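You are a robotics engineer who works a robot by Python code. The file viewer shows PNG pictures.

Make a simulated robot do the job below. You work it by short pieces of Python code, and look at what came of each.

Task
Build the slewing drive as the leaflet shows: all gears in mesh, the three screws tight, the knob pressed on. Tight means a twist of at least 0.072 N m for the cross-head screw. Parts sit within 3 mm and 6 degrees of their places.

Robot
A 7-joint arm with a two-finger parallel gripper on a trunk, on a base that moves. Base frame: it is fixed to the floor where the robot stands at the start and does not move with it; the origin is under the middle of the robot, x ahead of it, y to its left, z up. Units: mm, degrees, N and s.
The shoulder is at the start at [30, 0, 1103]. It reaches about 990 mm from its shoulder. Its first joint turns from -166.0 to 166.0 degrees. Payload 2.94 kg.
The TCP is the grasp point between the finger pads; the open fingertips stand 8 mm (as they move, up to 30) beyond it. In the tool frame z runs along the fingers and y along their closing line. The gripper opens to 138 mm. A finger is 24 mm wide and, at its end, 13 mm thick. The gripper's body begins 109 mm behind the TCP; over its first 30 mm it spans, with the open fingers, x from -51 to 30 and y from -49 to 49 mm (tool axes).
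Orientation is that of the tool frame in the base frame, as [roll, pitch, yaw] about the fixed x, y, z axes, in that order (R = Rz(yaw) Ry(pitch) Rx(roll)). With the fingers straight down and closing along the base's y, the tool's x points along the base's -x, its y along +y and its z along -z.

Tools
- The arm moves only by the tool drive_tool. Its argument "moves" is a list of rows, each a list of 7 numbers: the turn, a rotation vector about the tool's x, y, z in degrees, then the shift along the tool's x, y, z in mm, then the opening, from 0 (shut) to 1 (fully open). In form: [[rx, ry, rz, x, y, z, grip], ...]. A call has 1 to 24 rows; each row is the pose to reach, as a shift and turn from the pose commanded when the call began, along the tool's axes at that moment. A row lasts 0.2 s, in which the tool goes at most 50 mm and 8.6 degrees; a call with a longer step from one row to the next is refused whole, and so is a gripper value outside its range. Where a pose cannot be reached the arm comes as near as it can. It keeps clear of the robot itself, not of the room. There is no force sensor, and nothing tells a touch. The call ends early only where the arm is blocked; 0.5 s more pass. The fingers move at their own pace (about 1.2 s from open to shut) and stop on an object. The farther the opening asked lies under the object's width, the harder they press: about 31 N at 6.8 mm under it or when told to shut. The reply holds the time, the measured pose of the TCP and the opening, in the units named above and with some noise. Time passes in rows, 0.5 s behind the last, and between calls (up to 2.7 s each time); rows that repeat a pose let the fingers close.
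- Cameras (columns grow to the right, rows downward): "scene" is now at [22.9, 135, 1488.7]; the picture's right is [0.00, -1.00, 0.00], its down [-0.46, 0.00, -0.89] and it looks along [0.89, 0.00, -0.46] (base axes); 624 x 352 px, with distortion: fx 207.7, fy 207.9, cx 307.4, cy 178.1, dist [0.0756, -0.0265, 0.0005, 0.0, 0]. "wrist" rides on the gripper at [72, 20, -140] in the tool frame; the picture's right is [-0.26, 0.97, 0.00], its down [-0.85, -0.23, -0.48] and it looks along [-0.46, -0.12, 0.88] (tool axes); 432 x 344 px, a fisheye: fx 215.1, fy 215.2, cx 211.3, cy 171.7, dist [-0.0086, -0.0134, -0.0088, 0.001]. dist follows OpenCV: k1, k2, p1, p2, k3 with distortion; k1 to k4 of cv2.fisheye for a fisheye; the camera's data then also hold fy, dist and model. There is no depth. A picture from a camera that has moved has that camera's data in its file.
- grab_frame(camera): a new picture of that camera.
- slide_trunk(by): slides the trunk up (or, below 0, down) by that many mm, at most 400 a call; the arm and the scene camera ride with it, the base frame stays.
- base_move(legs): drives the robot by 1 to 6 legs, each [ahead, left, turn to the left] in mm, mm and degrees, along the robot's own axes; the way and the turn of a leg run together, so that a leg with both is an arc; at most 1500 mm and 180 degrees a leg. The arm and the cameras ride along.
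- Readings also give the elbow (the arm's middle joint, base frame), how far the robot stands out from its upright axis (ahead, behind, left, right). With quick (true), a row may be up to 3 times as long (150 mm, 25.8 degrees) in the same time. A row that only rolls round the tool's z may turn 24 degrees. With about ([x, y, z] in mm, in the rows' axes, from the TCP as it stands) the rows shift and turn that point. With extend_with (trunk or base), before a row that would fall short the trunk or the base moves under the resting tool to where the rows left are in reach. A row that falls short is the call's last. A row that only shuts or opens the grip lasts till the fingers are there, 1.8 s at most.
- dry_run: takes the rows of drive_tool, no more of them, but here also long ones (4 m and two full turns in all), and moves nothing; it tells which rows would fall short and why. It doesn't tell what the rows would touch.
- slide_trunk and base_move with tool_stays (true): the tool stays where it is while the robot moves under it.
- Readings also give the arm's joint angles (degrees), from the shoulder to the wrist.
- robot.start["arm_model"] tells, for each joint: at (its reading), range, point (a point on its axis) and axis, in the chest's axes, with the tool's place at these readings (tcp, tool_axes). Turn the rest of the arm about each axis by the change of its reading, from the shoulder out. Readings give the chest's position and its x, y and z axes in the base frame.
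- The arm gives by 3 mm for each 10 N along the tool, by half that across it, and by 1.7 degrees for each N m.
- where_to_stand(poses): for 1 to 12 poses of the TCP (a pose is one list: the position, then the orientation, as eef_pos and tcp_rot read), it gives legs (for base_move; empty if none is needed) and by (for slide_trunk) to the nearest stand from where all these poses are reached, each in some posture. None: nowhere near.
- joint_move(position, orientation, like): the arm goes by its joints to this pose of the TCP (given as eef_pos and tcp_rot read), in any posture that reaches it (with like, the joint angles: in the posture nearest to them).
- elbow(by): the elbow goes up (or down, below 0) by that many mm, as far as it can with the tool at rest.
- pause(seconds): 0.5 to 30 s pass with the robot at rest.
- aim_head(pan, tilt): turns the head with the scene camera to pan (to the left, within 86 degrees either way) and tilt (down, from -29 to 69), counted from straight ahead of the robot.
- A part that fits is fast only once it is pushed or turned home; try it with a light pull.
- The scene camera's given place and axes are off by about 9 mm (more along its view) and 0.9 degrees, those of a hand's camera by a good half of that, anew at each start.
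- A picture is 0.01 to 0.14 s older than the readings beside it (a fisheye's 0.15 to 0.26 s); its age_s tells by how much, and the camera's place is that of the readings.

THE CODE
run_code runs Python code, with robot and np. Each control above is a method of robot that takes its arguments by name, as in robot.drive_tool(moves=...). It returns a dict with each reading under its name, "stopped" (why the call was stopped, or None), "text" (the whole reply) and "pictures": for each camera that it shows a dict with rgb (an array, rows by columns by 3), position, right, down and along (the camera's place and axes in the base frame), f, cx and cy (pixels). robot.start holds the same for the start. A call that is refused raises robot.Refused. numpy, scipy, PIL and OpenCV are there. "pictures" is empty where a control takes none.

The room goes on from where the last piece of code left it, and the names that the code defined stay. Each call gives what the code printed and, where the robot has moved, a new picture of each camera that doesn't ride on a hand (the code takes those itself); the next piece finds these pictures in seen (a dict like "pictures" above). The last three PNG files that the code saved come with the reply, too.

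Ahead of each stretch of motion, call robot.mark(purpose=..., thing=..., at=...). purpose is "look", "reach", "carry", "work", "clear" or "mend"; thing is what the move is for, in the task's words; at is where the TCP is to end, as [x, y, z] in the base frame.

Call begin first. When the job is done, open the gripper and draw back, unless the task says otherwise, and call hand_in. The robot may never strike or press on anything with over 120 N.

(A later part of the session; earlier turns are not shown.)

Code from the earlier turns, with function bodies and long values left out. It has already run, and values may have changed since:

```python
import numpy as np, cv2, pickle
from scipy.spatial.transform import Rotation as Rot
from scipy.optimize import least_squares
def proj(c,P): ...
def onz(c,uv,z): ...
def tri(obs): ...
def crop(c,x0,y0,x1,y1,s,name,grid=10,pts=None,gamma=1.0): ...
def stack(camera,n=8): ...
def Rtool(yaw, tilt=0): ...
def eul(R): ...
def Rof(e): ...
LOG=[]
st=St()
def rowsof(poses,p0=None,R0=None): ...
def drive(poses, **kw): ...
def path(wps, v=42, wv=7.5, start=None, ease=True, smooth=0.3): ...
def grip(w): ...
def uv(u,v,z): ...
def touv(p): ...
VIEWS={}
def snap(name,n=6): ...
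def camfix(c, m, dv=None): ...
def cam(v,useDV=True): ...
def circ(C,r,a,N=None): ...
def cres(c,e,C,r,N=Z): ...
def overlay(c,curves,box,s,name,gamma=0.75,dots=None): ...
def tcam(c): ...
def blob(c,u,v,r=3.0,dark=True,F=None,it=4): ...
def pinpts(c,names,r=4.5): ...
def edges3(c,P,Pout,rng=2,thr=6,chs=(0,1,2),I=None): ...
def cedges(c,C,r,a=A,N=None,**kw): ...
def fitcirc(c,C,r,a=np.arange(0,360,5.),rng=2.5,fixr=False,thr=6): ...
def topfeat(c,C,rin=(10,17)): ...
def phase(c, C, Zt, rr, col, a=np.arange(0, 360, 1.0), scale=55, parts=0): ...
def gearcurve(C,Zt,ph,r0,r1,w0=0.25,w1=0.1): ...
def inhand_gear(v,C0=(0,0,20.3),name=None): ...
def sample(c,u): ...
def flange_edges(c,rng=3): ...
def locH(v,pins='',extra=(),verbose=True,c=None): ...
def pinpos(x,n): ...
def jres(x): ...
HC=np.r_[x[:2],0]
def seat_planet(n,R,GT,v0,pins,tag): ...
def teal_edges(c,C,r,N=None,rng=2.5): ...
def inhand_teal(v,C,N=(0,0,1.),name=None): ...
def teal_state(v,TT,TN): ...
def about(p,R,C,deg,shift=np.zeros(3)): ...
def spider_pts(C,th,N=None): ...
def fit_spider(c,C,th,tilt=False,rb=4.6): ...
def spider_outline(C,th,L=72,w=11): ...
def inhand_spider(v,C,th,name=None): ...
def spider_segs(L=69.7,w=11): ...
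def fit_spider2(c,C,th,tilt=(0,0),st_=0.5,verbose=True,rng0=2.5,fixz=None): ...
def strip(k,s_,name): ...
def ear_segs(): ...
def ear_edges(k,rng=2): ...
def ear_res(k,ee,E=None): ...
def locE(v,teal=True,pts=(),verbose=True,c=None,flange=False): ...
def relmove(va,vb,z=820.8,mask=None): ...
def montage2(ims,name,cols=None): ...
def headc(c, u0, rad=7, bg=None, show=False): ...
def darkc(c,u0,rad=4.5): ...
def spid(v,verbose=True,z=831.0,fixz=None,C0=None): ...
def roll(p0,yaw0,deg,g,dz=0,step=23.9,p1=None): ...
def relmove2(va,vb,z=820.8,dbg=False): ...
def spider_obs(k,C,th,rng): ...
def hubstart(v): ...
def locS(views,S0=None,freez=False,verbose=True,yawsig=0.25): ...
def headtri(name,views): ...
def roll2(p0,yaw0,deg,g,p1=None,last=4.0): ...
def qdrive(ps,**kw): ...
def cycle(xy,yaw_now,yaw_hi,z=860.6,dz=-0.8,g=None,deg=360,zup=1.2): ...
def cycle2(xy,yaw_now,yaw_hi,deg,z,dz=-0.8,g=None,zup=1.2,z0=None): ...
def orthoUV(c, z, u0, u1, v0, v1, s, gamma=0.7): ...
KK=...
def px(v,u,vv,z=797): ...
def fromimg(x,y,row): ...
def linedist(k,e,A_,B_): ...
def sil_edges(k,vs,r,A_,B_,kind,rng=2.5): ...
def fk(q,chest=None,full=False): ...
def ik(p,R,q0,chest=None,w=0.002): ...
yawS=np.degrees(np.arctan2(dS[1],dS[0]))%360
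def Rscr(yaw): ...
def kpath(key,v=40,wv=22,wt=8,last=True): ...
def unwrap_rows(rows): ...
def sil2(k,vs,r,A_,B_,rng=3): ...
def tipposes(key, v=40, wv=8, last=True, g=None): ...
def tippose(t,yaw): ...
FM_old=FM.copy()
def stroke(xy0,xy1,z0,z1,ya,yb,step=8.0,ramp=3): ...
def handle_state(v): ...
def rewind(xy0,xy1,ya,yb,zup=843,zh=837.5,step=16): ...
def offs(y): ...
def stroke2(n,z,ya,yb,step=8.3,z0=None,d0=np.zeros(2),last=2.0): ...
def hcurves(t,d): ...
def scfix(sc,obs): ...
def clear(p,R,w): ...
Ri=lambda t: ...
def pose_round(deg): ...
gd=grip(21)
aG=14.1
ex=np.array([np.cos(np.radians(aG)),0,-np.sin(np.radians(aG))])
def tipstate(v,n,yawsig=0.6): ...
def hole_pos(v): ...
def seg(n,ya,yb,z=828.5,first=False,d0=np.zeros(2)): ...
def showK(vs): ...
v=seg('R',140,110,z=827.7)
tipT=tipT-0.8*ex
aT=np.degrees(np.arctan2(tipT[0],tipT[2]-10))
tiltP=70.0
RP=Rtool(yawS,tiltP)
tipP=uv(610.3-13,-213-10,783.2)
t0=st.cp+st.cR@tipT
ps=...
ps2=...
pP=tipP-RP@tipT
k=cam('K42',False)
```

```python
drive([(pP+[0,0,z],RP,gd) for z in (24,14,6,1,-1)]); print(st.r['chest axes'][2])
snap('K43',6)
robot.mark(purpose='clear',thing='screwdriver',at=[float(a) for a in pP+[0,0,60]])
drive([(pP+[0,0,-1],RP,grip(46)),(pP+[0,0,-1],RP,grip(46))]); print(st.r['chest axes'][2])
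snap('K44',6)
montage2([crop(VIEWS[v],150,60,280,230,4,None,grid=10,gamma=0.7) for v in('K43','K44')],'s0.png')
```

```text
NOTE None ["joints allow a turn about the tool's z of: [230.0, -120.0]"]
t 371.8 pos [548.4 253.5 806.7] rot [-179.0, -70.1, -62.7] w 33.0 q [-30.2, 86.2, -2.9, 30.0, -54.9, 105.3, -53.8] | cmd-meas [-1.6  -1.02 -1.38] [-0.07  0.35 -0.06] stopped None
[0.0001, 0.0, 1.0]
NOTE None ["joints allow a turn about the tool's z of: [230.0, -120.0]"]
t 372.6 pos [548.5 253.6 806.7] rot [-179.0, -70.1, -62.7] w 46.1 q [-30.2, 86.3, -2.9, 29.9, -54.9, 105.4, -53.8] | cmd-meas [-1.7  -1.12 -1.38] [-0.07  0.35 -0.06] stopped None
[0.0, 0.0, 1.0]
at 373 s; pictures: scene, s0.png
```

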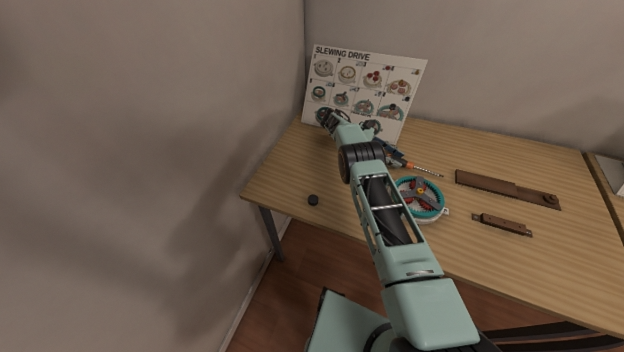

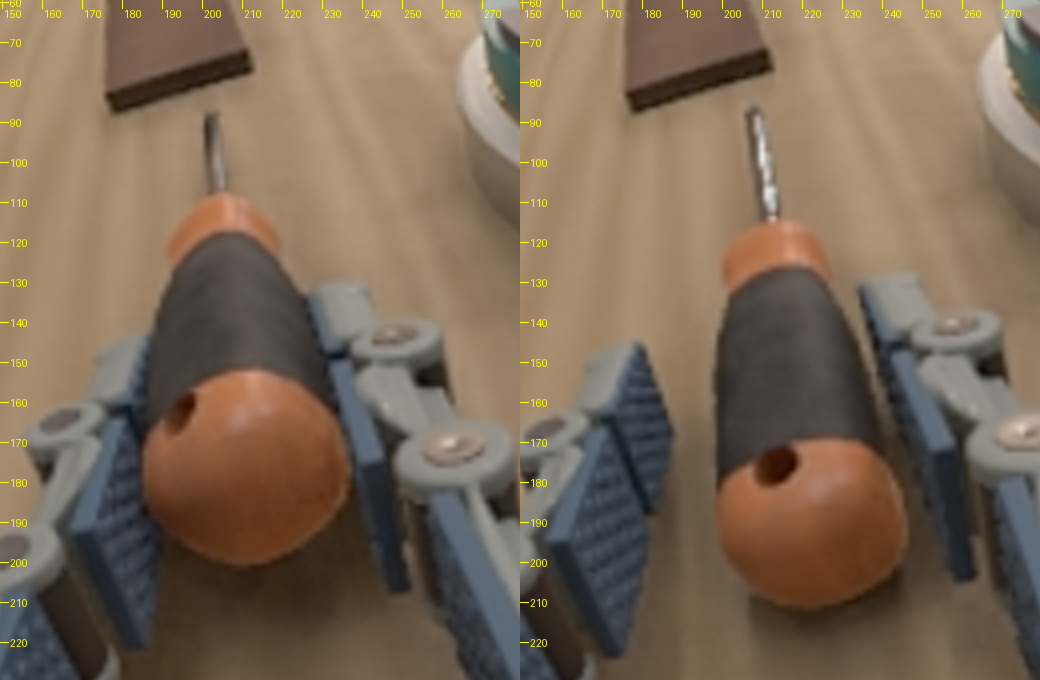

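```python
sc=stack('scene',10)
im1=crop(sc,298,185,328,215,14,None,grid=5,gamma=0.6)
KN0=np.array([200,297,790.])
ims=[im1]; 
for v in VIEWS:
    kk=cam(v); u=proj(kk,KN0)[0]
    if 12<u[0]<420 and 12<u[1]<245 and np.hypot(u[0]-211,u[1]-171)<220 and FM_old[int(u[1]),int(u[0])]==0 and (KN0-kk['position'])@kk['along']>0 and np.linalg.norm(KN0-kk['position'])<380:
        print(v,u.round(0),round(np.linalg.norm(KN0-kk['position'])),kk['position'].round(0))
print(onz(camfix(sc,np.zeros(6),np.array([0.25,3.37,-2.54,0.19,0.12,0.55])),[(313.3,199)],795))
im1.save('s1.png')
```

```text
G6 [50. 28.] 281 [334. 438. 993.]
S10 [19. 64.] 339 [ 438.  189. 1006.]
S11 [ 20. 152.] 364 [ 469.  174. 1001.]
S46 [ 13. 122.] 353 [ 458.  184. 1002.]
S48 [ 13. 121.] 354 [ 459.  182. 1001.]
S50 [ 13. 122.] 355 [ 459.  180. 1002.]
[[200.54 300.76 795.  ]]
at 373 s; pictures: s1.png
```

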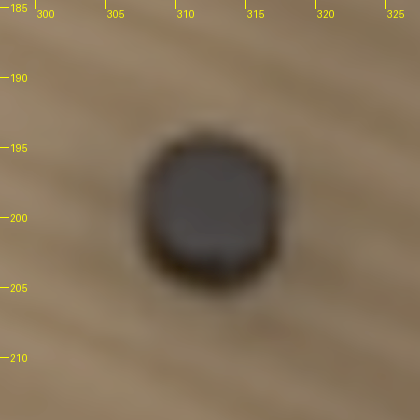

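```python
ims=[]
for v in ('G6','S10','S11','S48'):
    kk=cam(v) if v[0]=='G' else locS([v],verbose=False)[0][0]; KK[v]=kk
    u=proj(kk,KN0)[0]; x0,y0=int(u[0])-20,int(u[1])-20
    ims.append(overlay(kk,[circ(np.array([200,297,799.]),17,np.arange(0,360,10.)),circ(np.array([200,297,781.3]),17,np.arange(0,360,10.))],(x0,y0,x0+40,y0+40),13,None,gamma=0.5))
montage2(ims,'s1.png',2)
for v in ('K1','K2','K3','K4','K5','K42','K43','K44'):
    pass
montage2([crop(VIEWS[v],0,150,130,344,4,None,grid=20,gamma=0.7) for v in ('K1','K3')],'s0.png')
crop(VIEWS['L1'],240,0,340,70,10,'s2.png',gamma=0.6)
```

```text
at 373 s; pictures: s1.png, s0.png, s2.png
```

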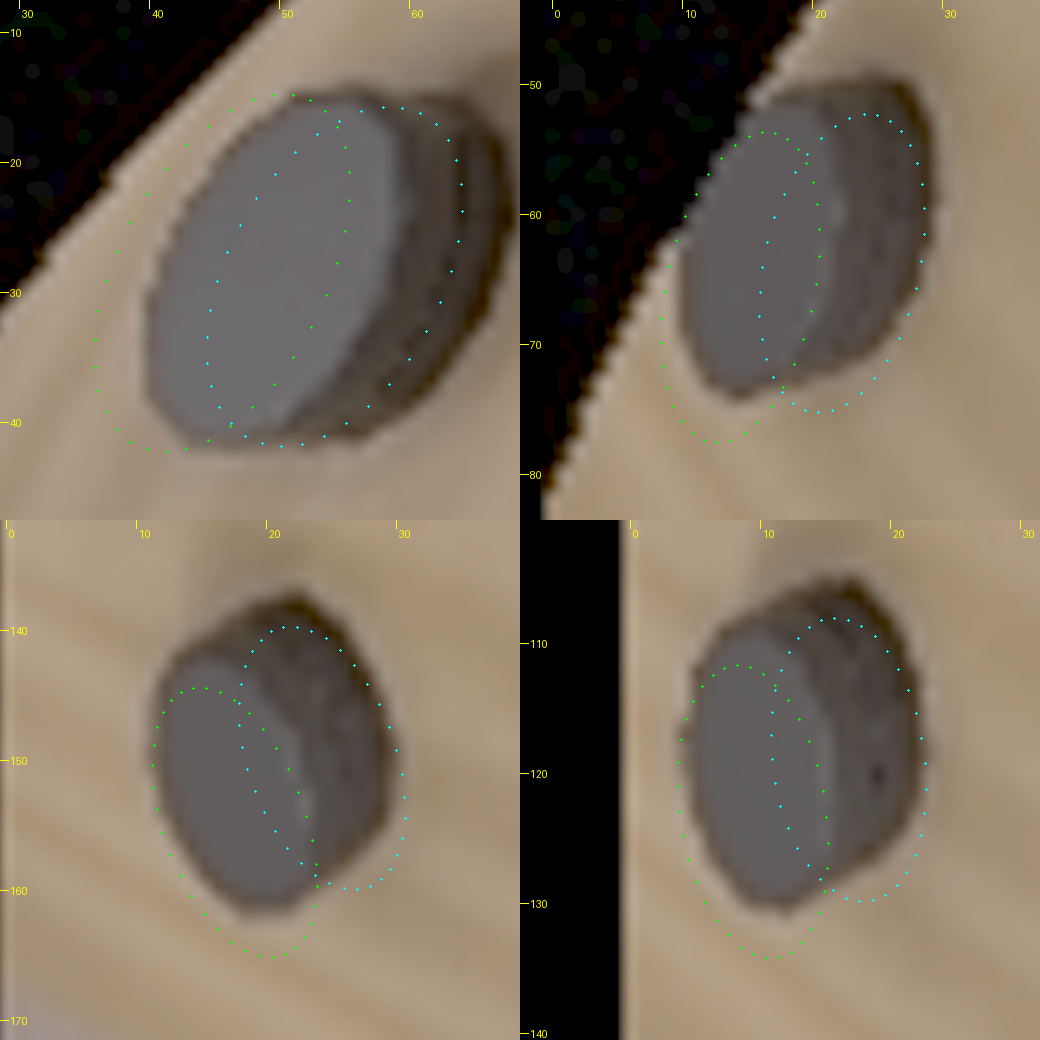

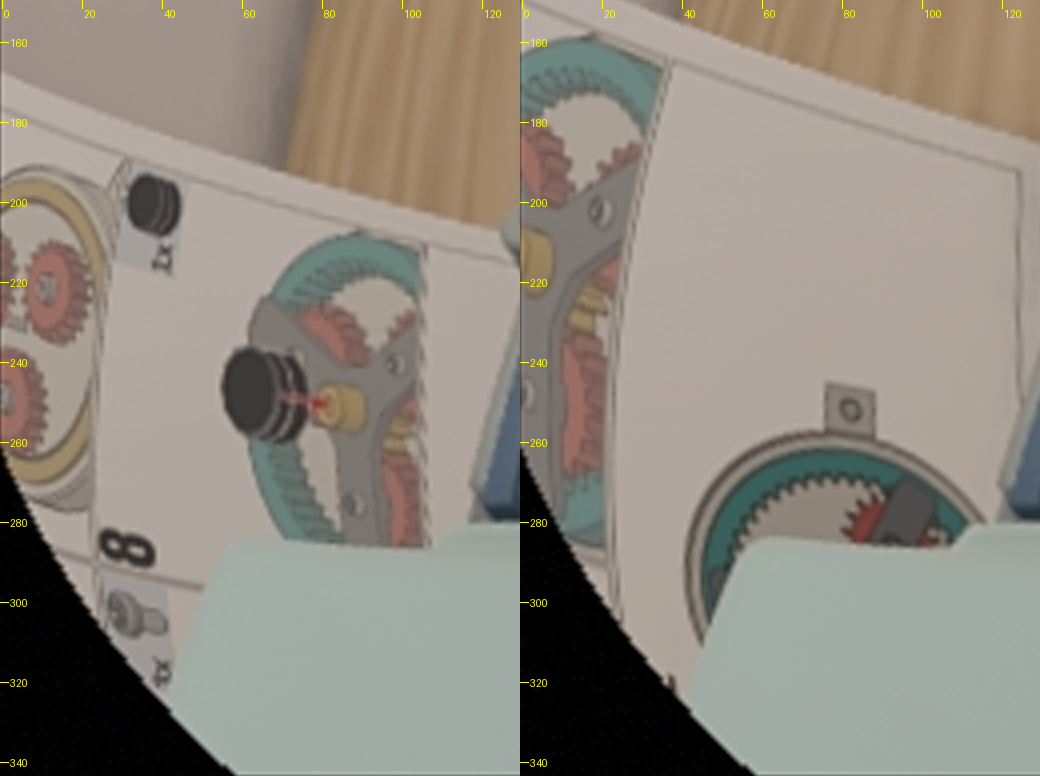

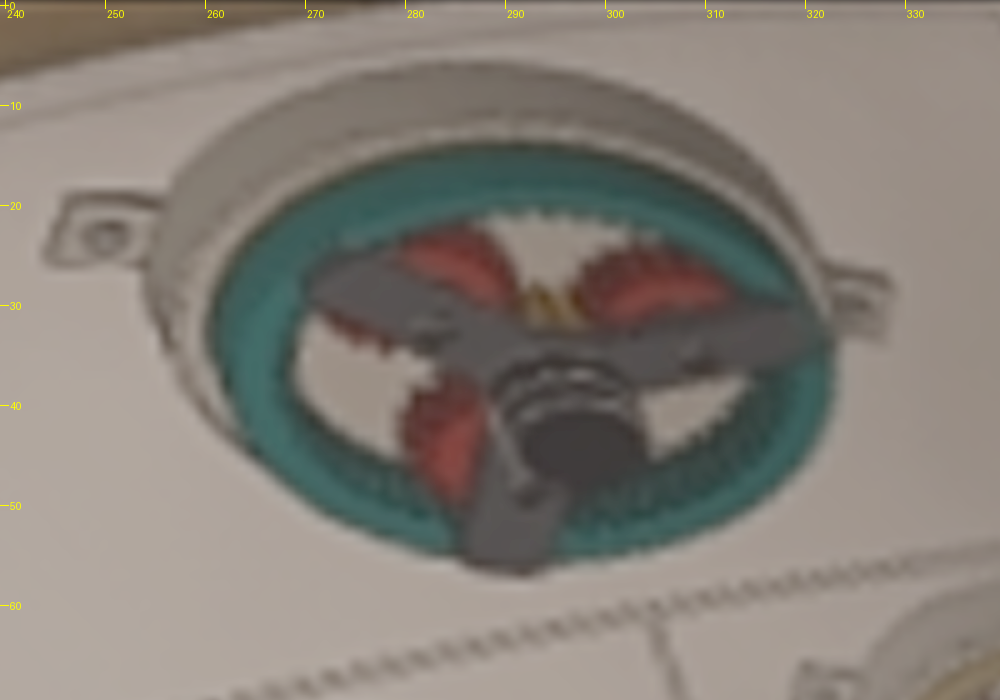

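```python
p=st.cp.copy(); KN=np.array([201.0,301.0]); Rk=Rtool(270,0); gk=grip(54)
qdrive([(p,RP,grip(60))])
robot.mark(purpose='reach',thing='knob',at=[201,301,815.5])
key=[(p,yawS,tiltP,grip(60)),(p+[0,0,40],yawS,tiltP-3,grip(60)),(p+[-70,15,85],294,48,grip(60)),(np.r_[KN+[25,-3],890],272,3,gk),(np.r_[KN,872],270,0,gk)]
ps=kpath(key,v=42,wv=8,wt=7.5,last=False); ps=[(p+[0,0,10],RP,grip(60))]+ps+[(np.r_[KN,z],Rk,gk) for z in (858,849,846)]
print(len(ps),robot.dry_run(moves=rowsof(ps))['text'])
for a,R,g in ps[:5]: print(touv(a).round(0))
drive(ps)
FM=FM_old.copy()
c=snap('N1',8); k=cam('N1',False)
overlay(k,[circ(np.r_[KN,799.3],17,np.arange(0,360,6.)),circ(np.r_[KN,781.3],17,np.arange(0,360,6.))],(150,100,280,190),8,'s1.png',gamma=0.6)
```

```text
15 every row is in reach
[600. -46. 815.]
[594. -41. 840.]
[579. -28. 863.]
[558.  -9. 879.]
[533.  11. 888.]
NOTE None ["joints allow a turn about the tool's z of: [240.0, -210.0]"]
t 376.5 pos [202.8 303.5 843.3] rot [-179.4, 0.2, -90.3] w 54.2 q [-25.3, 24.4, 21.2, 114.7, -13.3, 42.8, -6.1] | cmd-meas [-1.8 -2.5  2.7] [-0.2  0.6  0.3] stopped None
at 377 s; pictures: scene, s1.png
```

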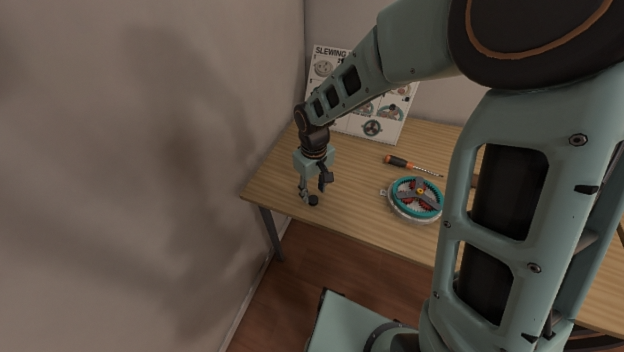

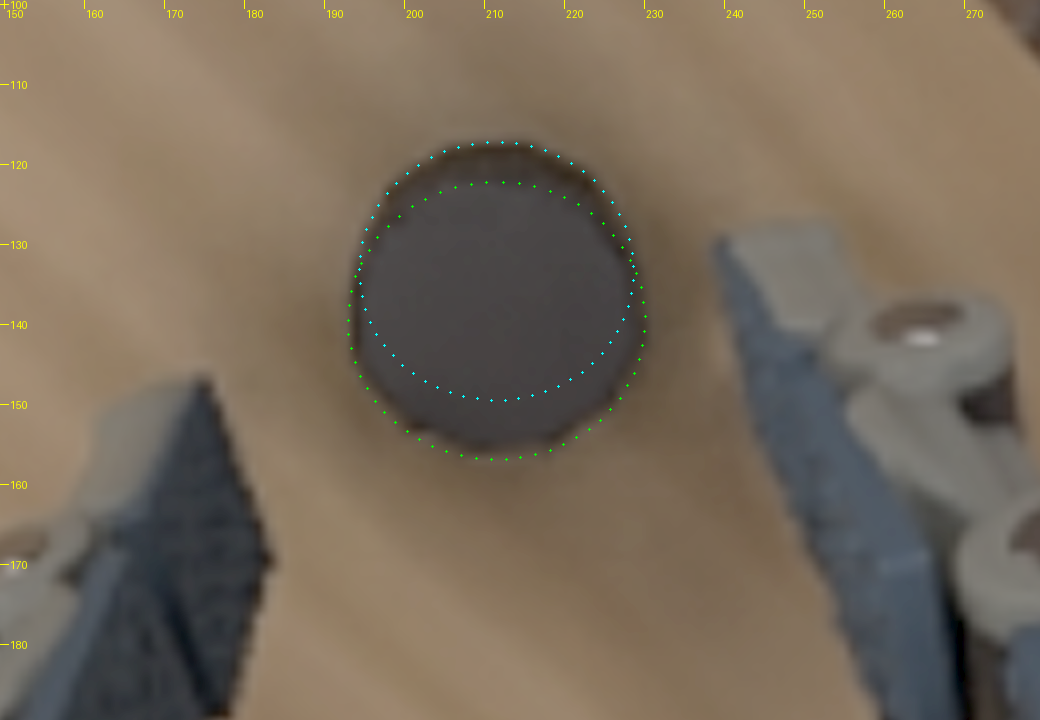

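```python
data=[(l[0][-1][0],l[0][-1][1],np.array(l[1]['eef_pos']),Rof(l[1]['tcp_rot'])) for l in LOG if l[1]['t']>305.7 and abs(l[1]['chest axes'][2][0])<0.00025]
c0=np.array([480,120,1000.])
def res(x):
    Q=Rot.from_rotvec(np.radians(x[3:])).as_matrix(); o=[]
    for p,R,pm,Rm in data: o+=[(Q@(p-c0)+c0+x[:3]-pm)/0.8,np.degrees(Rot.from_matrix(Q@R@Rm.T).as_rotvec())/0.2]
    return np.concatenate(o)
S=least_squares(res,np.zeros(6),loss='soft_l1'); print(len(data),S.x,np.std(S.fun))
Q=Rot.from_rotvec(np.radians(S.x[3:])).as_matrix()
st.cp=Q@(st.cp-c0)+c0+S.x[:3]; st.cR=Q@st.cR; print(st.cp,st.p,eul(st.cR))
def knobfit(k,C,r=16.6,h=18,fixr=False):
    # far rim of the top against the table, near rim of the foot
    C=np.array(C,float)
    for it in range(3):
        hd=np.degrees(np.arctan2(*(k['position']-C)[[1,0]]))
        et=cedges(k,C,r,hd+180+np.arange(-85,86,4.),rng=2.5,thr=4); eb=cedges(k,C-[0,0,h-1],r,hd+np.arange(-50,51,4.),rng=2.5,thr=4)
        def res(x): 
            Cc=np.r_[x[:2],C[2]]; return np.r_[cres(k,et,Cc,x[2]),0.4*cres(k,eb,Cc-[0,0,x[3]-1],x[2]) if len(eb) else [],(x[3]-18)*0.1]
        S=least_squares(res,np.r_[C[:2],r,h],loss='cauchy',f_scale=0.4); C[:2]=S.x[:2]; r,h=S.x[2:]
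    return C,r,h,len(et),np.median(np.abs(S.fun))
Ck,rk,hk,n_,e_=knobfit(k,np.r_[KN,799.3]); print(Ck,rk,hk,n_,e_,'tool',c['R'].T@(Ck-c['p']))
print(tri([(k,proj(k,Ck)[0]),(KK['G6'],(49.7,28.6)),(KK['S11'],(17.6,151.5)),(KK['S48'],(10.2,119.6)),(KK['S10'],(15.9,62.6))]))
```

```text
17 [ 0.13  0.38 -0.77  0.21 -0.37 -0.15] 0.7440326318076508
[202.61 302.68 844.12] [202.8 303.5 843.3] [-179.63    0.21  -90.15]
[200.78 300.29 799.3 ] 17.117454907568725 16.1601925035403 43 0.09294150447418772 tool [ 3.37  2.46 43.97]
(array([201.99, 300.77, 795.37]), [array([-1.12, -0.66]), array([-0.34, -1.09]), array([ 0.09, -0.09]), array([-0.07, -0.11]), array([ 0.29, -0.34])])
at 377 s; pictures: none, as the robot has not moved
```

```python
pk=np.r_[st.cp[:2]+[-2.2,-2.7],815.2]
drive([(np.r_[pk[:2]+d,z],Rk,grip(w)) for d,z,w in(([1,1],838,54),([0,0],827,50),([0,0],818,46),([0,0],815.2,46))]); print(st.r['chest axes'][2])
c=snap('N2',8); k=cam('N2',False); k1=cam('N1',False)
for z in (796,798,800):
    Ck,rk,hk,n_,e_=knobfit(k,np.r_[200.8,300.6,z]); C1,r1,h1,_,_=knobfit(k1,np.r_[200.8,300.6,z]); print(z,Ck,round(rk,2),round(hk,1),n_,round(e_,2),'tool',c['R'].T@(Ck-c['p']),'| N1',C1,round(r1,2),round(h1,1))
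Ck,rk,hk,n_,e_=knobfit(k,np.r_[200.8,300.6,798])
overlay(k,[circ(Ck,rk,np.arange(0,360,6.)),circ(Ck-[0,0,hk],rk,np.arange(0,360,6.))],(160,110,270,190),9,'s1.png',gamma=0.6)
```

```text
NOTE None ["joints allow a turn about the tool's z of: [240.0, -210.0]"]
t 377.6 pos [199.4 300.3 814.6] rot [179.9, 0.1, -90.0] w 45.6 q [-25.9, 27.5, 20.3, 116.0, -14.7, 38.8, -5.4] | cmd-meas [ 1.01 -0.32  0.6 ] [-0.1 -0.1 -0. ] stopped None
[0.0001, 0.0, 1.0]
796 [199.68 302.2  796.  ] 17.06 19.0 42 0.1 tool [-1.87 -0.32 18.6 ] | N1 [201.1 301.5 796. ] 17.39 16.6
798 [199.49 301.44 798.  ] 16.73 19.6 41 0.1 tool [-1.11 -0.12 16.6 ] | N1 [200.9  300.78 798.  ] 17.21 16.5
800 [199.26 300.61 800.  ] 16.47 19.7 41 0.1 tool [-0.29  0.11 14.6 ] | N1 [200.72 300.08 800.  ] 17.01 16.4
at 378 s; pictures: scene, s1.png
```

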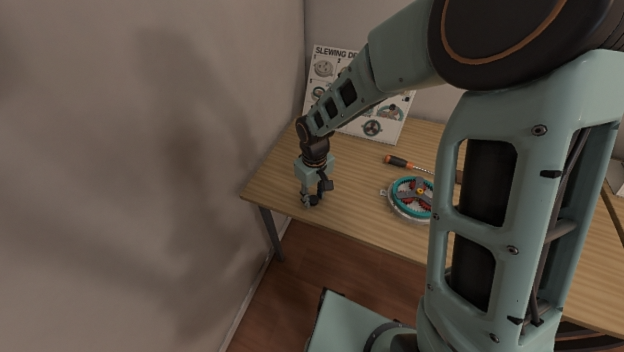

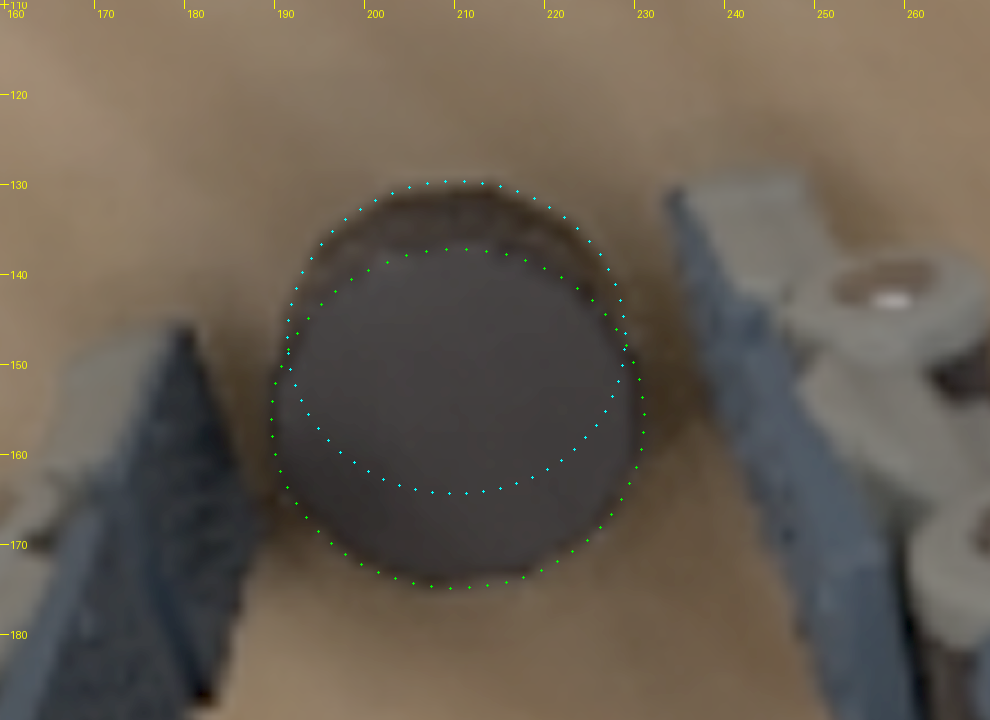

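```python
gk2=grip(22)
drive([(pk,Rk,gk2)]); wk=st.w
snap('N3',8)
robot.mark(purpose='carry',thing='knob',at=[456,101,868])
ps=[(pk+[0,0,5],Rk,gk2)]
ps+=path([(pk+[6,-5,40],Rk,gk2),(np.r_[330,200,900],Rk,gk2),(np.r_[HC[:2]+[-6,5],905],Rk,gk2),(np.r_[HC[:2],895],Rk,gk2)],start=ps[-1],v=42,ease=False)
ps+=[(np.r_[HC[:2],z],Rk,gk2) for z in (888,884.5,883.5)]
drive(ps)
c=snap('N4',8); K,S_=locS(['N4']); k=K[0]
montage2([crop(VIEWS[v],165,105,260,185,6,None,grid=10,gamma=0.6) for v in('N3','N4')],'s1.png')
crop(k,100,30,330,230,4.5,'s0.png',gamma=0.7)
```

```text
NOTE None ["joints allow a turn about the tool's z of: [240.0, -210.0]"]
t 378.4 pos [199.5 300.5 814.7] rot [179.9, 0.1, -90.0] w 35.9 q [-25.9, 27.5, 20.3, 116.0, -14.7, 38.8, -5.4] | cmd-meas [ 0.91 -0.52  0.5 ] [-0.1 -0.1 -0. ] stopped None
NOTE None ["joints allow a turn about the tool's z of: [280.0, -160.0]"]
t 381.2 pos [457.2 101.  883. ] rot [179.9, 0.1, -90.0] w 35.9 q [11.5, 20.6, 12.9, 111.0, -5.8, 49.0, -56.6] | cmd-meas [-1.21 -0.01  0.5 ] [-0.1 -0.1 -0. ] stopped None
spider [ -0.37  -0.06 831.3 ] th 30.26 grow 0.11 teal [-1.01 -0.12]
   N4 tool [455.89  99.12 883.68] -cmd [-0.1  -1.87  0.18] dv [-1.31 -1.88  0.68 -0.01  0.04  0.1 ] n 3 179 113 52
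at 381 s; pictures: scene, s1.png, s0.png
```

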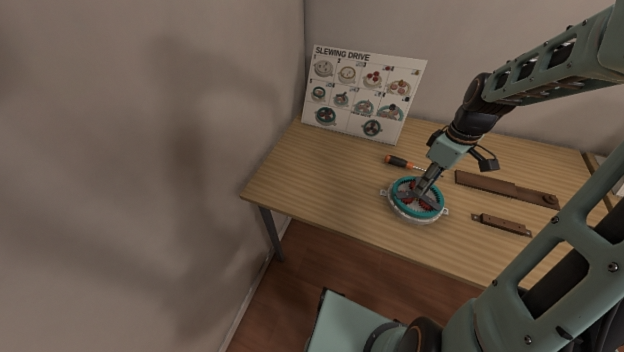

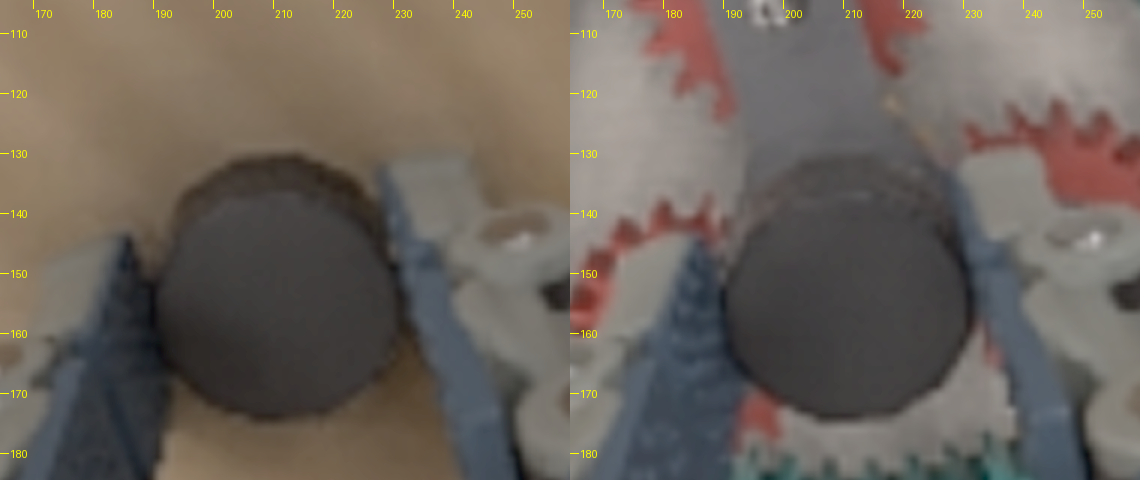

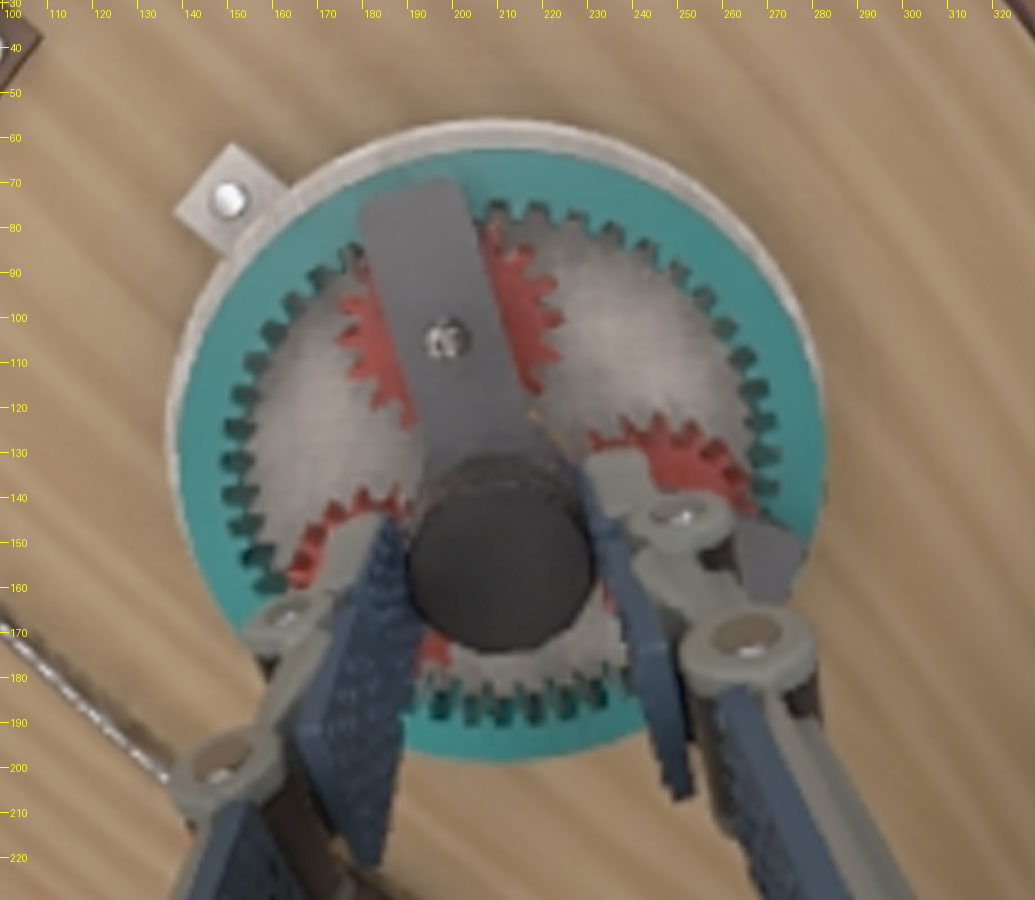

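```python
for v in ('N2','N3','N4'):
    tc=tcam(VIEWS[v]); x=np.array([-1,0,17.0,16.6]); N_=np.array([0,0,1.])
    for df in (32.5,):
        for it in range(3):
            C=np.r_[x[:2],x[2]]; F_=np.r_[x[:2],df]
            et=np.concatenate([cedges(tc,C,x[3],np.arange(115,275,4.),rng=1.8,thr=3),cedges(tc,C,x[3],np.arange(-30,60,4.),rng=1.2,thr=1.5)])
            eb=cedges(tc,F_,x[3],np.arange(-35,66,4.),rng=1.8,thr=2.5)
            S=least_squares(lambda x:np.r_[cres(tc,et,np.r_[x[:2],x[2]],x[3]),cres(tc,eb,np.r_[x[:2],df],x[3])],x,loss='cauchy',f_scale=0.3); x=S.x
        print(v,df,x,len(et),len(eb),np.median(np.abs(S.fun)))
KT=np.array([x[0],x[1],33.5]); print('knob foot',k['tp']+k['tR']@KT-HC)
overlay(tc,[circ(np.r_[x[:3]],x[3],np.arange(0,360,6.)),circ(np.r_[x[:2],32.5],x[3],np.arange(-60,90,6.))],(180,120,240,180),14,'s1.png',gamma=0.55)
# hub centre in the last pictures where it showed
for v in ('S45','S36','S20','K26','K32'):
    K,_=locS([v],verbose=False,yawsig=0.6); kk=K[0]; hd=np.degrees(np.arctan2(*(kk['position']-np.r_[HC[:2],843.5])[[1,0]]))
    e=cedges(kk,np.r_[HC[:2],843.5],9,hd+180+np.arange(-100,101,5.),rng=2,thr=6)
    S=least_squares(lambda x:cres(kk,e,np.r_[x[:2],843.5],x[2]),np.r_[HC[:2],9],loss='cauchy',f_scale=0.3); print(v,S.x[:2]-HC[:2],S.x[2],round(hd))
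```

```text
N2 32.5 [-0.17  0.07 14.71 16.64] 58 26 0.20317960836536503
N3 32.5 [-0.42  0.36 15.06 16.8 ] 62 26 0.2076552477194999
N4 32.5 [-1.08  0.15 17.1  17.34] 63 25 0.19630591675651643
knob foot [ -0.34  -0.74 850.18]
S45 [ 0.05 -0.32] 8.658705404788629 -136
S36 [-0.38 -0.25] 8.436945537440824 106
S20 [0.35 0.03] 8.993898189527256 -6
K26 [ 0.42 -0.53] 9.041923843614766 -39
K32 [-0.02 -0.81] 8.633150576010022 -128
at 381 s; pictures: s1.png
```

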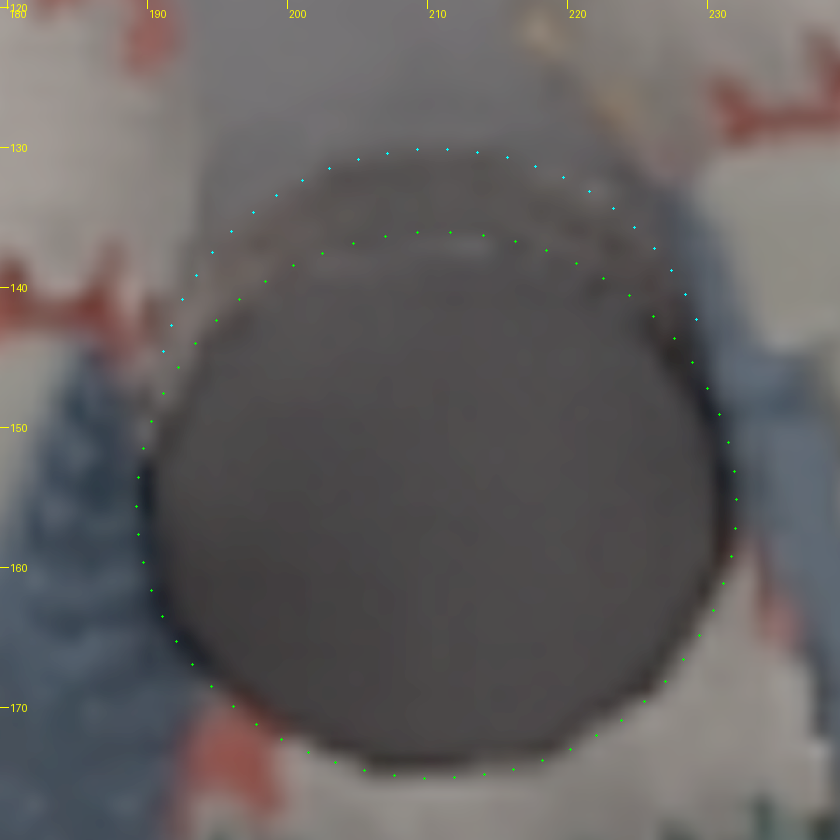

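```python
KT=np.array([-0.6,0.2,33.5]); HUB=HC[:2]+[0.1,-0.35]
pn_=st.cp[:2]+[0.4,1.0]
drive([(np.r_[pn_,z],Rk,gk2) for z in (881,878.6,878)])
c=snap('N5',8); K,S_=locS(['N5']); k=K[0]; f_=k['tp']+k['tR']@KT; print('foot',f_[:2]-HUB,f_[2],st.r['chest axes'][2])
```

```text
NOTE None ["joints allow a turn about the tool's z of: [280.0, -160.0]"]
t 382.0 pos [456.2 101.3 879.9] rot [180.0, 0.0, -90.1] w 35.9 q [11.2, 21.1, 12.8, 111.0, -6.1, 48.5, -56.2] | cmd-meas [ 0.19  0.69 -1.9 ] [-0.  -0.   0.1] stopped None
spider [ -0.13  -0.09 831.3 ] th 30.13 grow 0.01 teal [-0.91 -0.13]
   N5 tool [456.03 100.74 879.87] -cmd [-0.36 -1.25  1.87] dv [-0.17 -0.56 -0.03  0.02  0.04  0.17] n 3 181 109 54
foot [-0.29  0.71] 846.3675365214367 [-0.0004, -0.0002, 1.0]
at 382 s; pictures: scene
```

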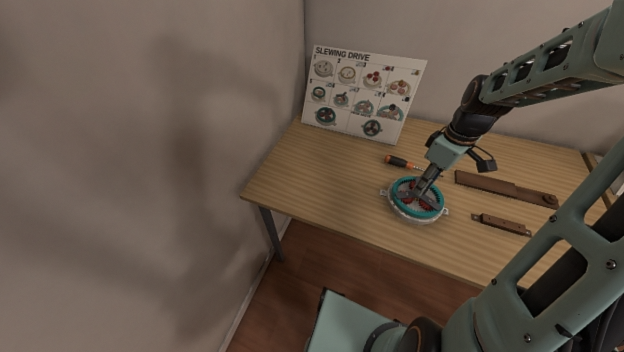

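```python
def hubc(v,kk,z=845):
    u0=proj(kk,np.r_[HC[:2],z])[0]; return darkc(VIEWS[v],u0,4.0 if np.linalg.norm(kk['position']-np.r_[HC[:2],z])<220 else 3.0)
obs=[]
for v in ('S45','S36','S20','S15','S11','K26','K32','K23','K24','K19','K2','K42','K1'):
    kk=locS([v],verbose=False,yawsig=0.6)[0][0]; KK[v]=kk; obs.append((kk,hubc(v,kk)))
print(tri(obs))
ims=[]
for v in ('K2','K42','S11'):
    kk=KK[v]; u=proj(kk,np.r_[HC[:2],838])[0]; x0,y0=int(u[0])-17,int(u[1])-17
    ims.append(overlay(kk,[circ(np.r_[HC[:2],845],9,np.arange(0,360,12.)),circ(np.r_[HC[:2],831.3],9,np.arange(0,360,12.))],(x0,y0,x0+34,y0+34),12,None,gamma=0.6))
montage2(ims,'s1.png')
montage2([crop(VIEWS[v],165,105,260,185,6,None,grid=10,gamma=0.6) for v in('N4','N5')],'s0.png')
```

```text
(array([456.21, 100.79, 842.49]), [array([0.15, 0.12]), array([0.3 , 0.06]), array([0.41, 0.08]), array([0.08, 0.57]), array([-0.24, -0.31]), array([ 0.14, -0.09]), array([ 0.03, -0.03]), array([0.17, 0.05]), array([-0.23,  0.03]), array([-0.11, -0.42]), array([ 0.15, -0.05]), array([ 0.45, -0.17]), array([-0.11,  0.02])])
at 382 s; pictures: s1.png, s0.png
```

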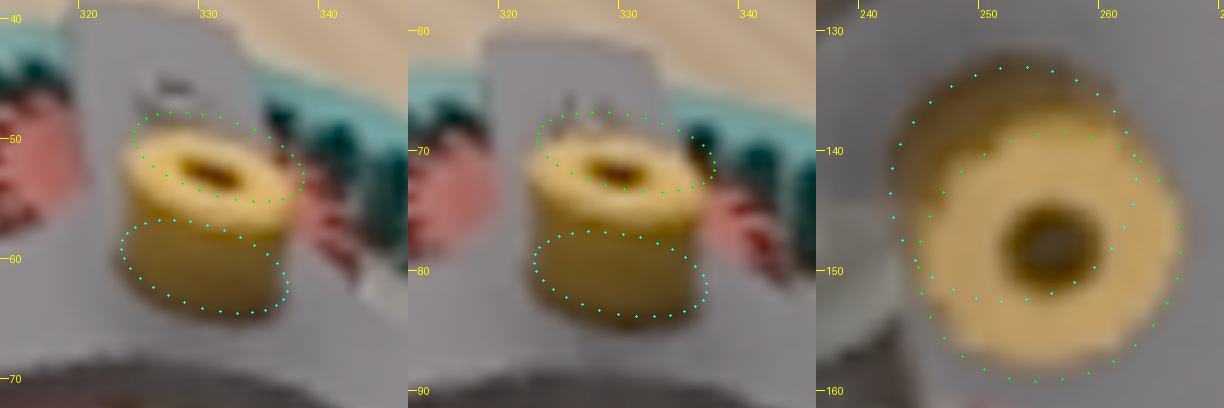

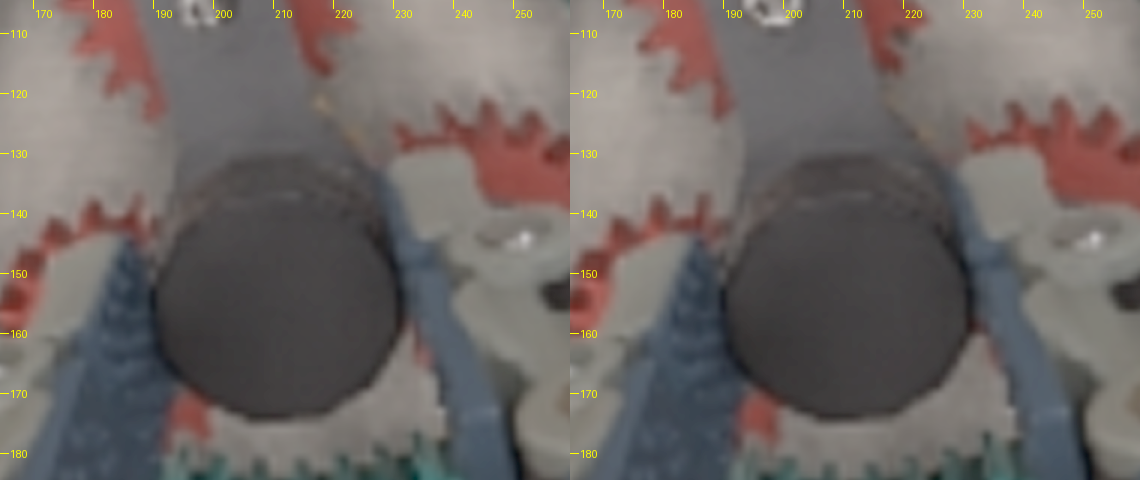

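```python
for v in ('N2','N3','N4','N5'):
    tc=tcam(VIEWS[v]); x=np.array([-2,0,20.0,17.2])
    for df in (36.6,):
        for it in range(3):
            C=np.r_[x[:2],x[2]]; F_=np.r_[x[:2],df]
            et=np.concatenate([cedges(tc,C,x[3],np.arange(115,275,4.),rng=1.8,thr=3),cedges(tc,C,x[3],np.arange(-30,60,4.),rng=1.2,thr=1.5)])
            eb=cedges(tc,F_,x[3],np.arange(-35,66,4.),rng=1.8,thr=2.5)
            S=least_squares(lambda x:np.r_[cres(tc,et,np.r_[x[:2],x[2]],x[3]),cres(tc,eb,np.r_[x[:2],df],x[3])],x,loss='cauchy',f_scale=0.3); x=S.x
        print(v,df,x,len(et),len(eb),np.median(np.abs(S.fun)))
# table height from the knob's foot and the holder's foot
print(tri([(KK['G6'],(58.0,28.2)),(KK['S11'],(23.6,147.0)),(KK['S48'],(16.5,116.0)),(KK['S10'],(23.2,61.3))]))
print(tri([(KK['K2'],(181.8,74.0)),(cam('S1',False),(104.0,227.8))]),tri([(KK['K2'],(215,64.5)),(cam('S1',False),(139.2,220.0))]))
HUB=np.array([456.2,100.8]); KT=np.array([-2.3,-0.2,37.3]); f_=k['tp']+k['tR']@KT; print(f_[:2]-HUB,f_[2])
```

```text
N2 36.6 [-1.82 -0.39 18.5  17.05] 57 26 0.20257309872484763
N3 36.6 [-2.03 -0.07 18.74 17.18] 60 26 0.22527841354776784
N4 36.6 [-2.71 -0.28 20.8  17.74] 63 25 0.1970553583972059
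N5 36.6 [-2.54 -0.25 20.35 17.68] 63 25 0.1967026933237967
(array([202.01, 300.87, 779.41]), [array([-0.82, -0.32]), array([ 0.38, -0.19]), array([ 0.23, -0.08]), array([ 0.  , -0.63])])
(array([682.8 ,  92.16, 783.45]), [array([-1.11, -0.39]), array([ 1.22, -0.41])]) (array([631.9 ,  62.92, 781.18]), [array([0.07, 0.02]), array([-0.09,  0.02])])
[0.   2.25] 842.5677433241493
at 382 s; pictures: none, as the robot has not moved
```

```python
pn_=np.array([456.35,100.15])
drive([(np.r_[st.cp[:2],881.5],Rk,gk2),(np.r_[pn_,882.5],Rk,gk2),(np.r_[pn_,881],Rk,gk2),(np.r_[pn_,880.6],Rk,gk2)])
c=snap('N6',8); K,S_=locS(['N6']); k=K[0]; f_=k['tp']+k['tR']@KT; print('foot',f_[:2]-HUB,f_[2],st.r['chest axes'][2])
```

```text
NOTE None ["joints allow a turn about the tool's z of: [290.0, -160.0]"]
t 382.9 pos [456.6 101.  882.2] rot [179.9, 0.1, -90.0] w 35.9 q [11.5, 20.9, 12.9, 111.0, -5.9, 48.7, -56.5] | cmd-meas [-0.25 -0.85 -1.6 ] [-0.1 -0.1 -0. ] stopped None
spider [ -0.28  -0.11 831.3 ] th 30.31 grow 0.03 teal [-0.97 -0.07]
   N6 tool [456.34  99.23 882.  ] -cmd [-0.01 -0.92  1.4 ] dv [-0.26 -1.77 -0.2  -0.    0.04  0.07] n 3 180 111 53
foot [0.25 0.79] 844.7054524191216 [0.0001, 0.0001, 1.0]
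at 383 s; pictures: scene
```

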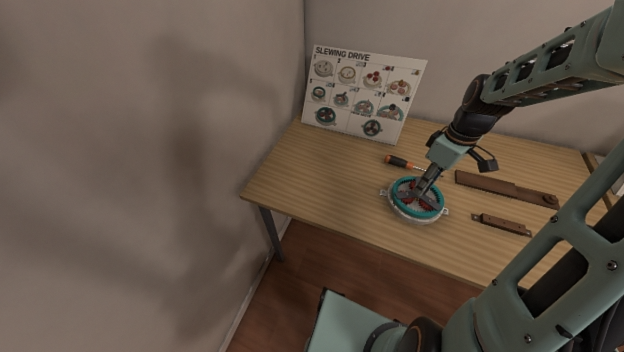

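```python
pn_=pn_+[-0.2,-1.1]
robot.mark(purpose='work',thing='knob',at=[456.1,99.0,868])
drive([(np.r_[pn_,z],Rk,gk2) for z in (880.6,879,877,875.5,875)])
c=snap('N7',8); K,S_=locS(['N7']); k=K[0]; f_=k['tp']+k['tR']@KT; print('foot',f_[:2]-HUB,f_[2],st.r['chest axes'][2])
montage2([crop(VIEWS[v],165,105,260,185,6,None,grid=10,gamma=0.6) for v in('N6','N7')],'s0.png')
```

```text
NOTE None ["joints allow a turn about the tool's z of: [290.0, -160.0]"]
t 384.2 pos [455.4 100.5 875.3] rot [179.9, 0.1, -90.0] w 35.9 q [11.5, 21.3, 12.7, 111.6, -6.1, 47.7, -56.5] | cmd-meas [ 0.75 -1.45 -0.3 ] [-0.1 -0.1 -0. ] stopped None
spider [ -0.35   0.02 831.3 ] th 30.03 grow 0.23 teal [-0.96 -0.14]
   N7 tool [455.48  98.27 875.32] -cmd [-0.67 -0.78  0.32] dv [ 0.08 -2.23  0.02 -0.03 -0.    0.04] n 3 187 104 48
foot [-0.59 -0.18] 838.0236344020298 [0.0, 0.0, 1.0]
at 384 s; pictures: scene, s0.png
```

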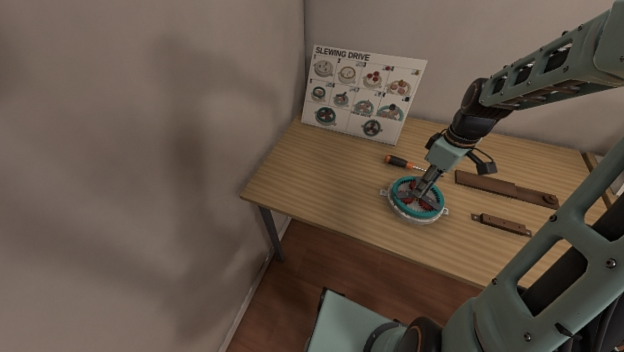

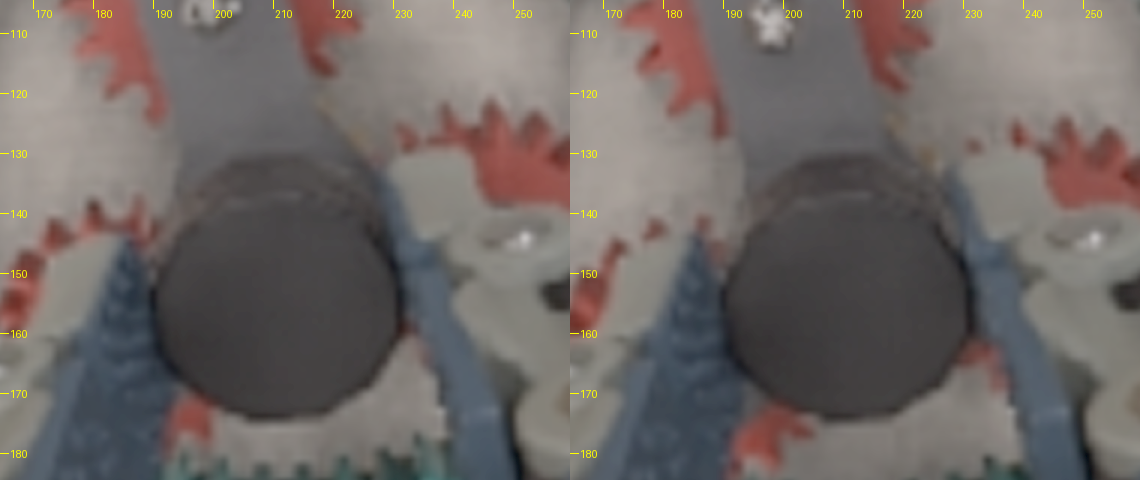

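```python
pn_=pn_+[0.3,0.1]
drive([(np.r_[pn_,z],Rk,gk2) for z in (872,869,866,864.3,864)])
c=snap('N8',8); K,S_=locS(['N8']); k=K[0]; f_=k['tp']+k['tR']@KT; print('foot',f_[:2]-HUB,f_[2],st.r['chest axes'][2])
montage2([crop(VIEWS[v],165,105,260,185,6,None,grid=10,gamma=0.6) for v in('N7','N8')],'s0.png')
```

```text
NOTE None ["joints allow a turn about the tool's z of: [280.0, -160.0]"]
t 385.3 pos [456.4  99.8 871.3] rot [180.0, 0.2, -90.0] w 35.9 q [11.4, 21.9, 12.7, 111.6, -6.2, 47.0, -56.4] | cmd-meas [ 0.05 -0.65 -7.3 ] [-0.2 -0.  -0. ] stopped None
spider [ -0.38   0.06 831.3 ] th 29.93 grow 0.31 teal [-0.92 -0.11]
   N8 tool [455.75  98.4  871.39] -cmd [-0.7  -0.75  7.39] dv [-0.65 -1.4   0.09 -0.02  0.01  0.03] n 3 186 103 46
foot [-0.26  0.01] 834.0967269610468 [-0.0013, -0.0008, 1.0]
at 385 s; pictures: scene, s0.png
```

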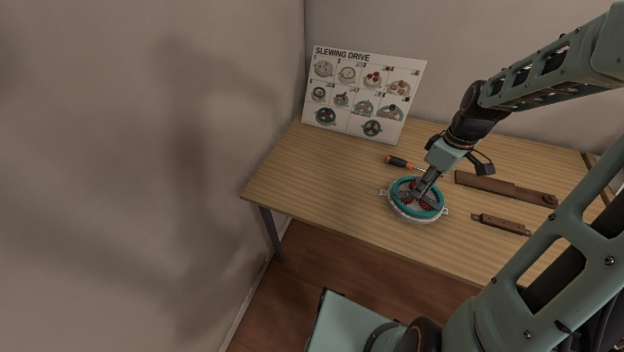

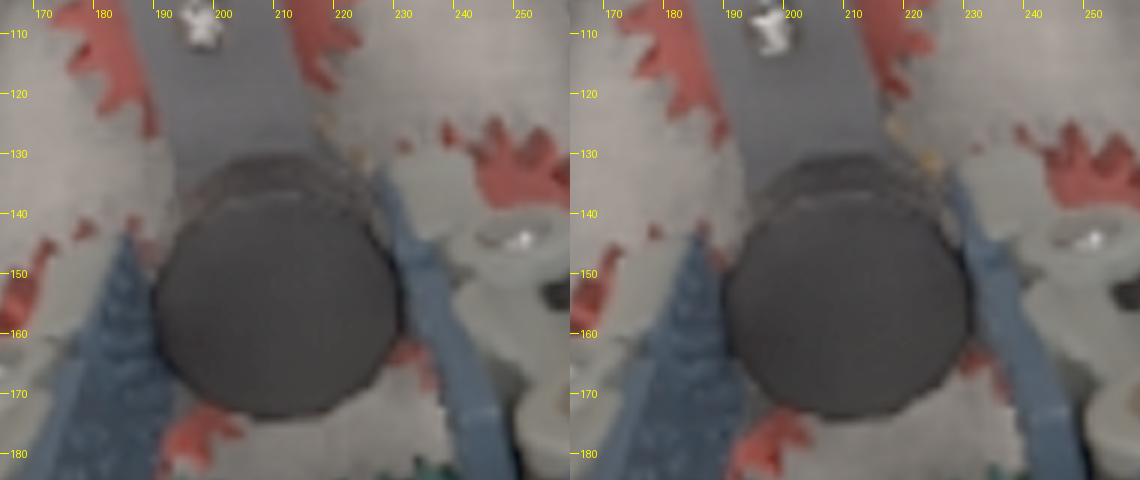

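```python
drive([(np.r_[pn_,z],Rk,gk2) for z in (861.5,859,858,858)])
c=snap('N9',8); K,S_=locS(['N9']); k=K[0]; f_=k['tp']+k['tR']@KT; print('foot',f_[:2]-HUB,f_[2],st.r['chest axes'][2]); print(relmove2('N8','N9'),relmove2('N7','N8'))
montage2([crop(VIEWS[v],165,105,260,185,6,None,grid=10,gamma=0.6) for v in('N8','N9')],'s0.png')
```

```text
NOTE None ["joints allow a turn about the tool's z of: [280.0, -160.0]"]
t 386.2 pos [455.6  99.5 866.6] rot [-179.9, 0.2, -90.0] w 35.7 q [11.3, 22.4, 12.6, 111.9, -6.4, 46.3, -56.1] | cmd-meas [ 0.85 -0.35 -8.6 ] [-0.2  0.1  0. ] stopped None
spider [ -0.39  -0.32 831.3 ] th 30.43 grow 0.0 teal [-0.92 -0.07]
   N9 tool [455.82  98.81 866.93] -cmd [-0.63 -0.34  8.93] dv [ 0.22 -0.69  0.33 -0.02  0.05 -0.06] n 3 186 100 49
foot [-0.15  0.42] 829.6330431598332 [-0.0015, -0.0008, 1.0]
[ 0.16  0.37 -4.47 -0.12] [ 0.33  0.22 -3.85 -0.01]
at 386 s; pictures: scene, s0.png
```

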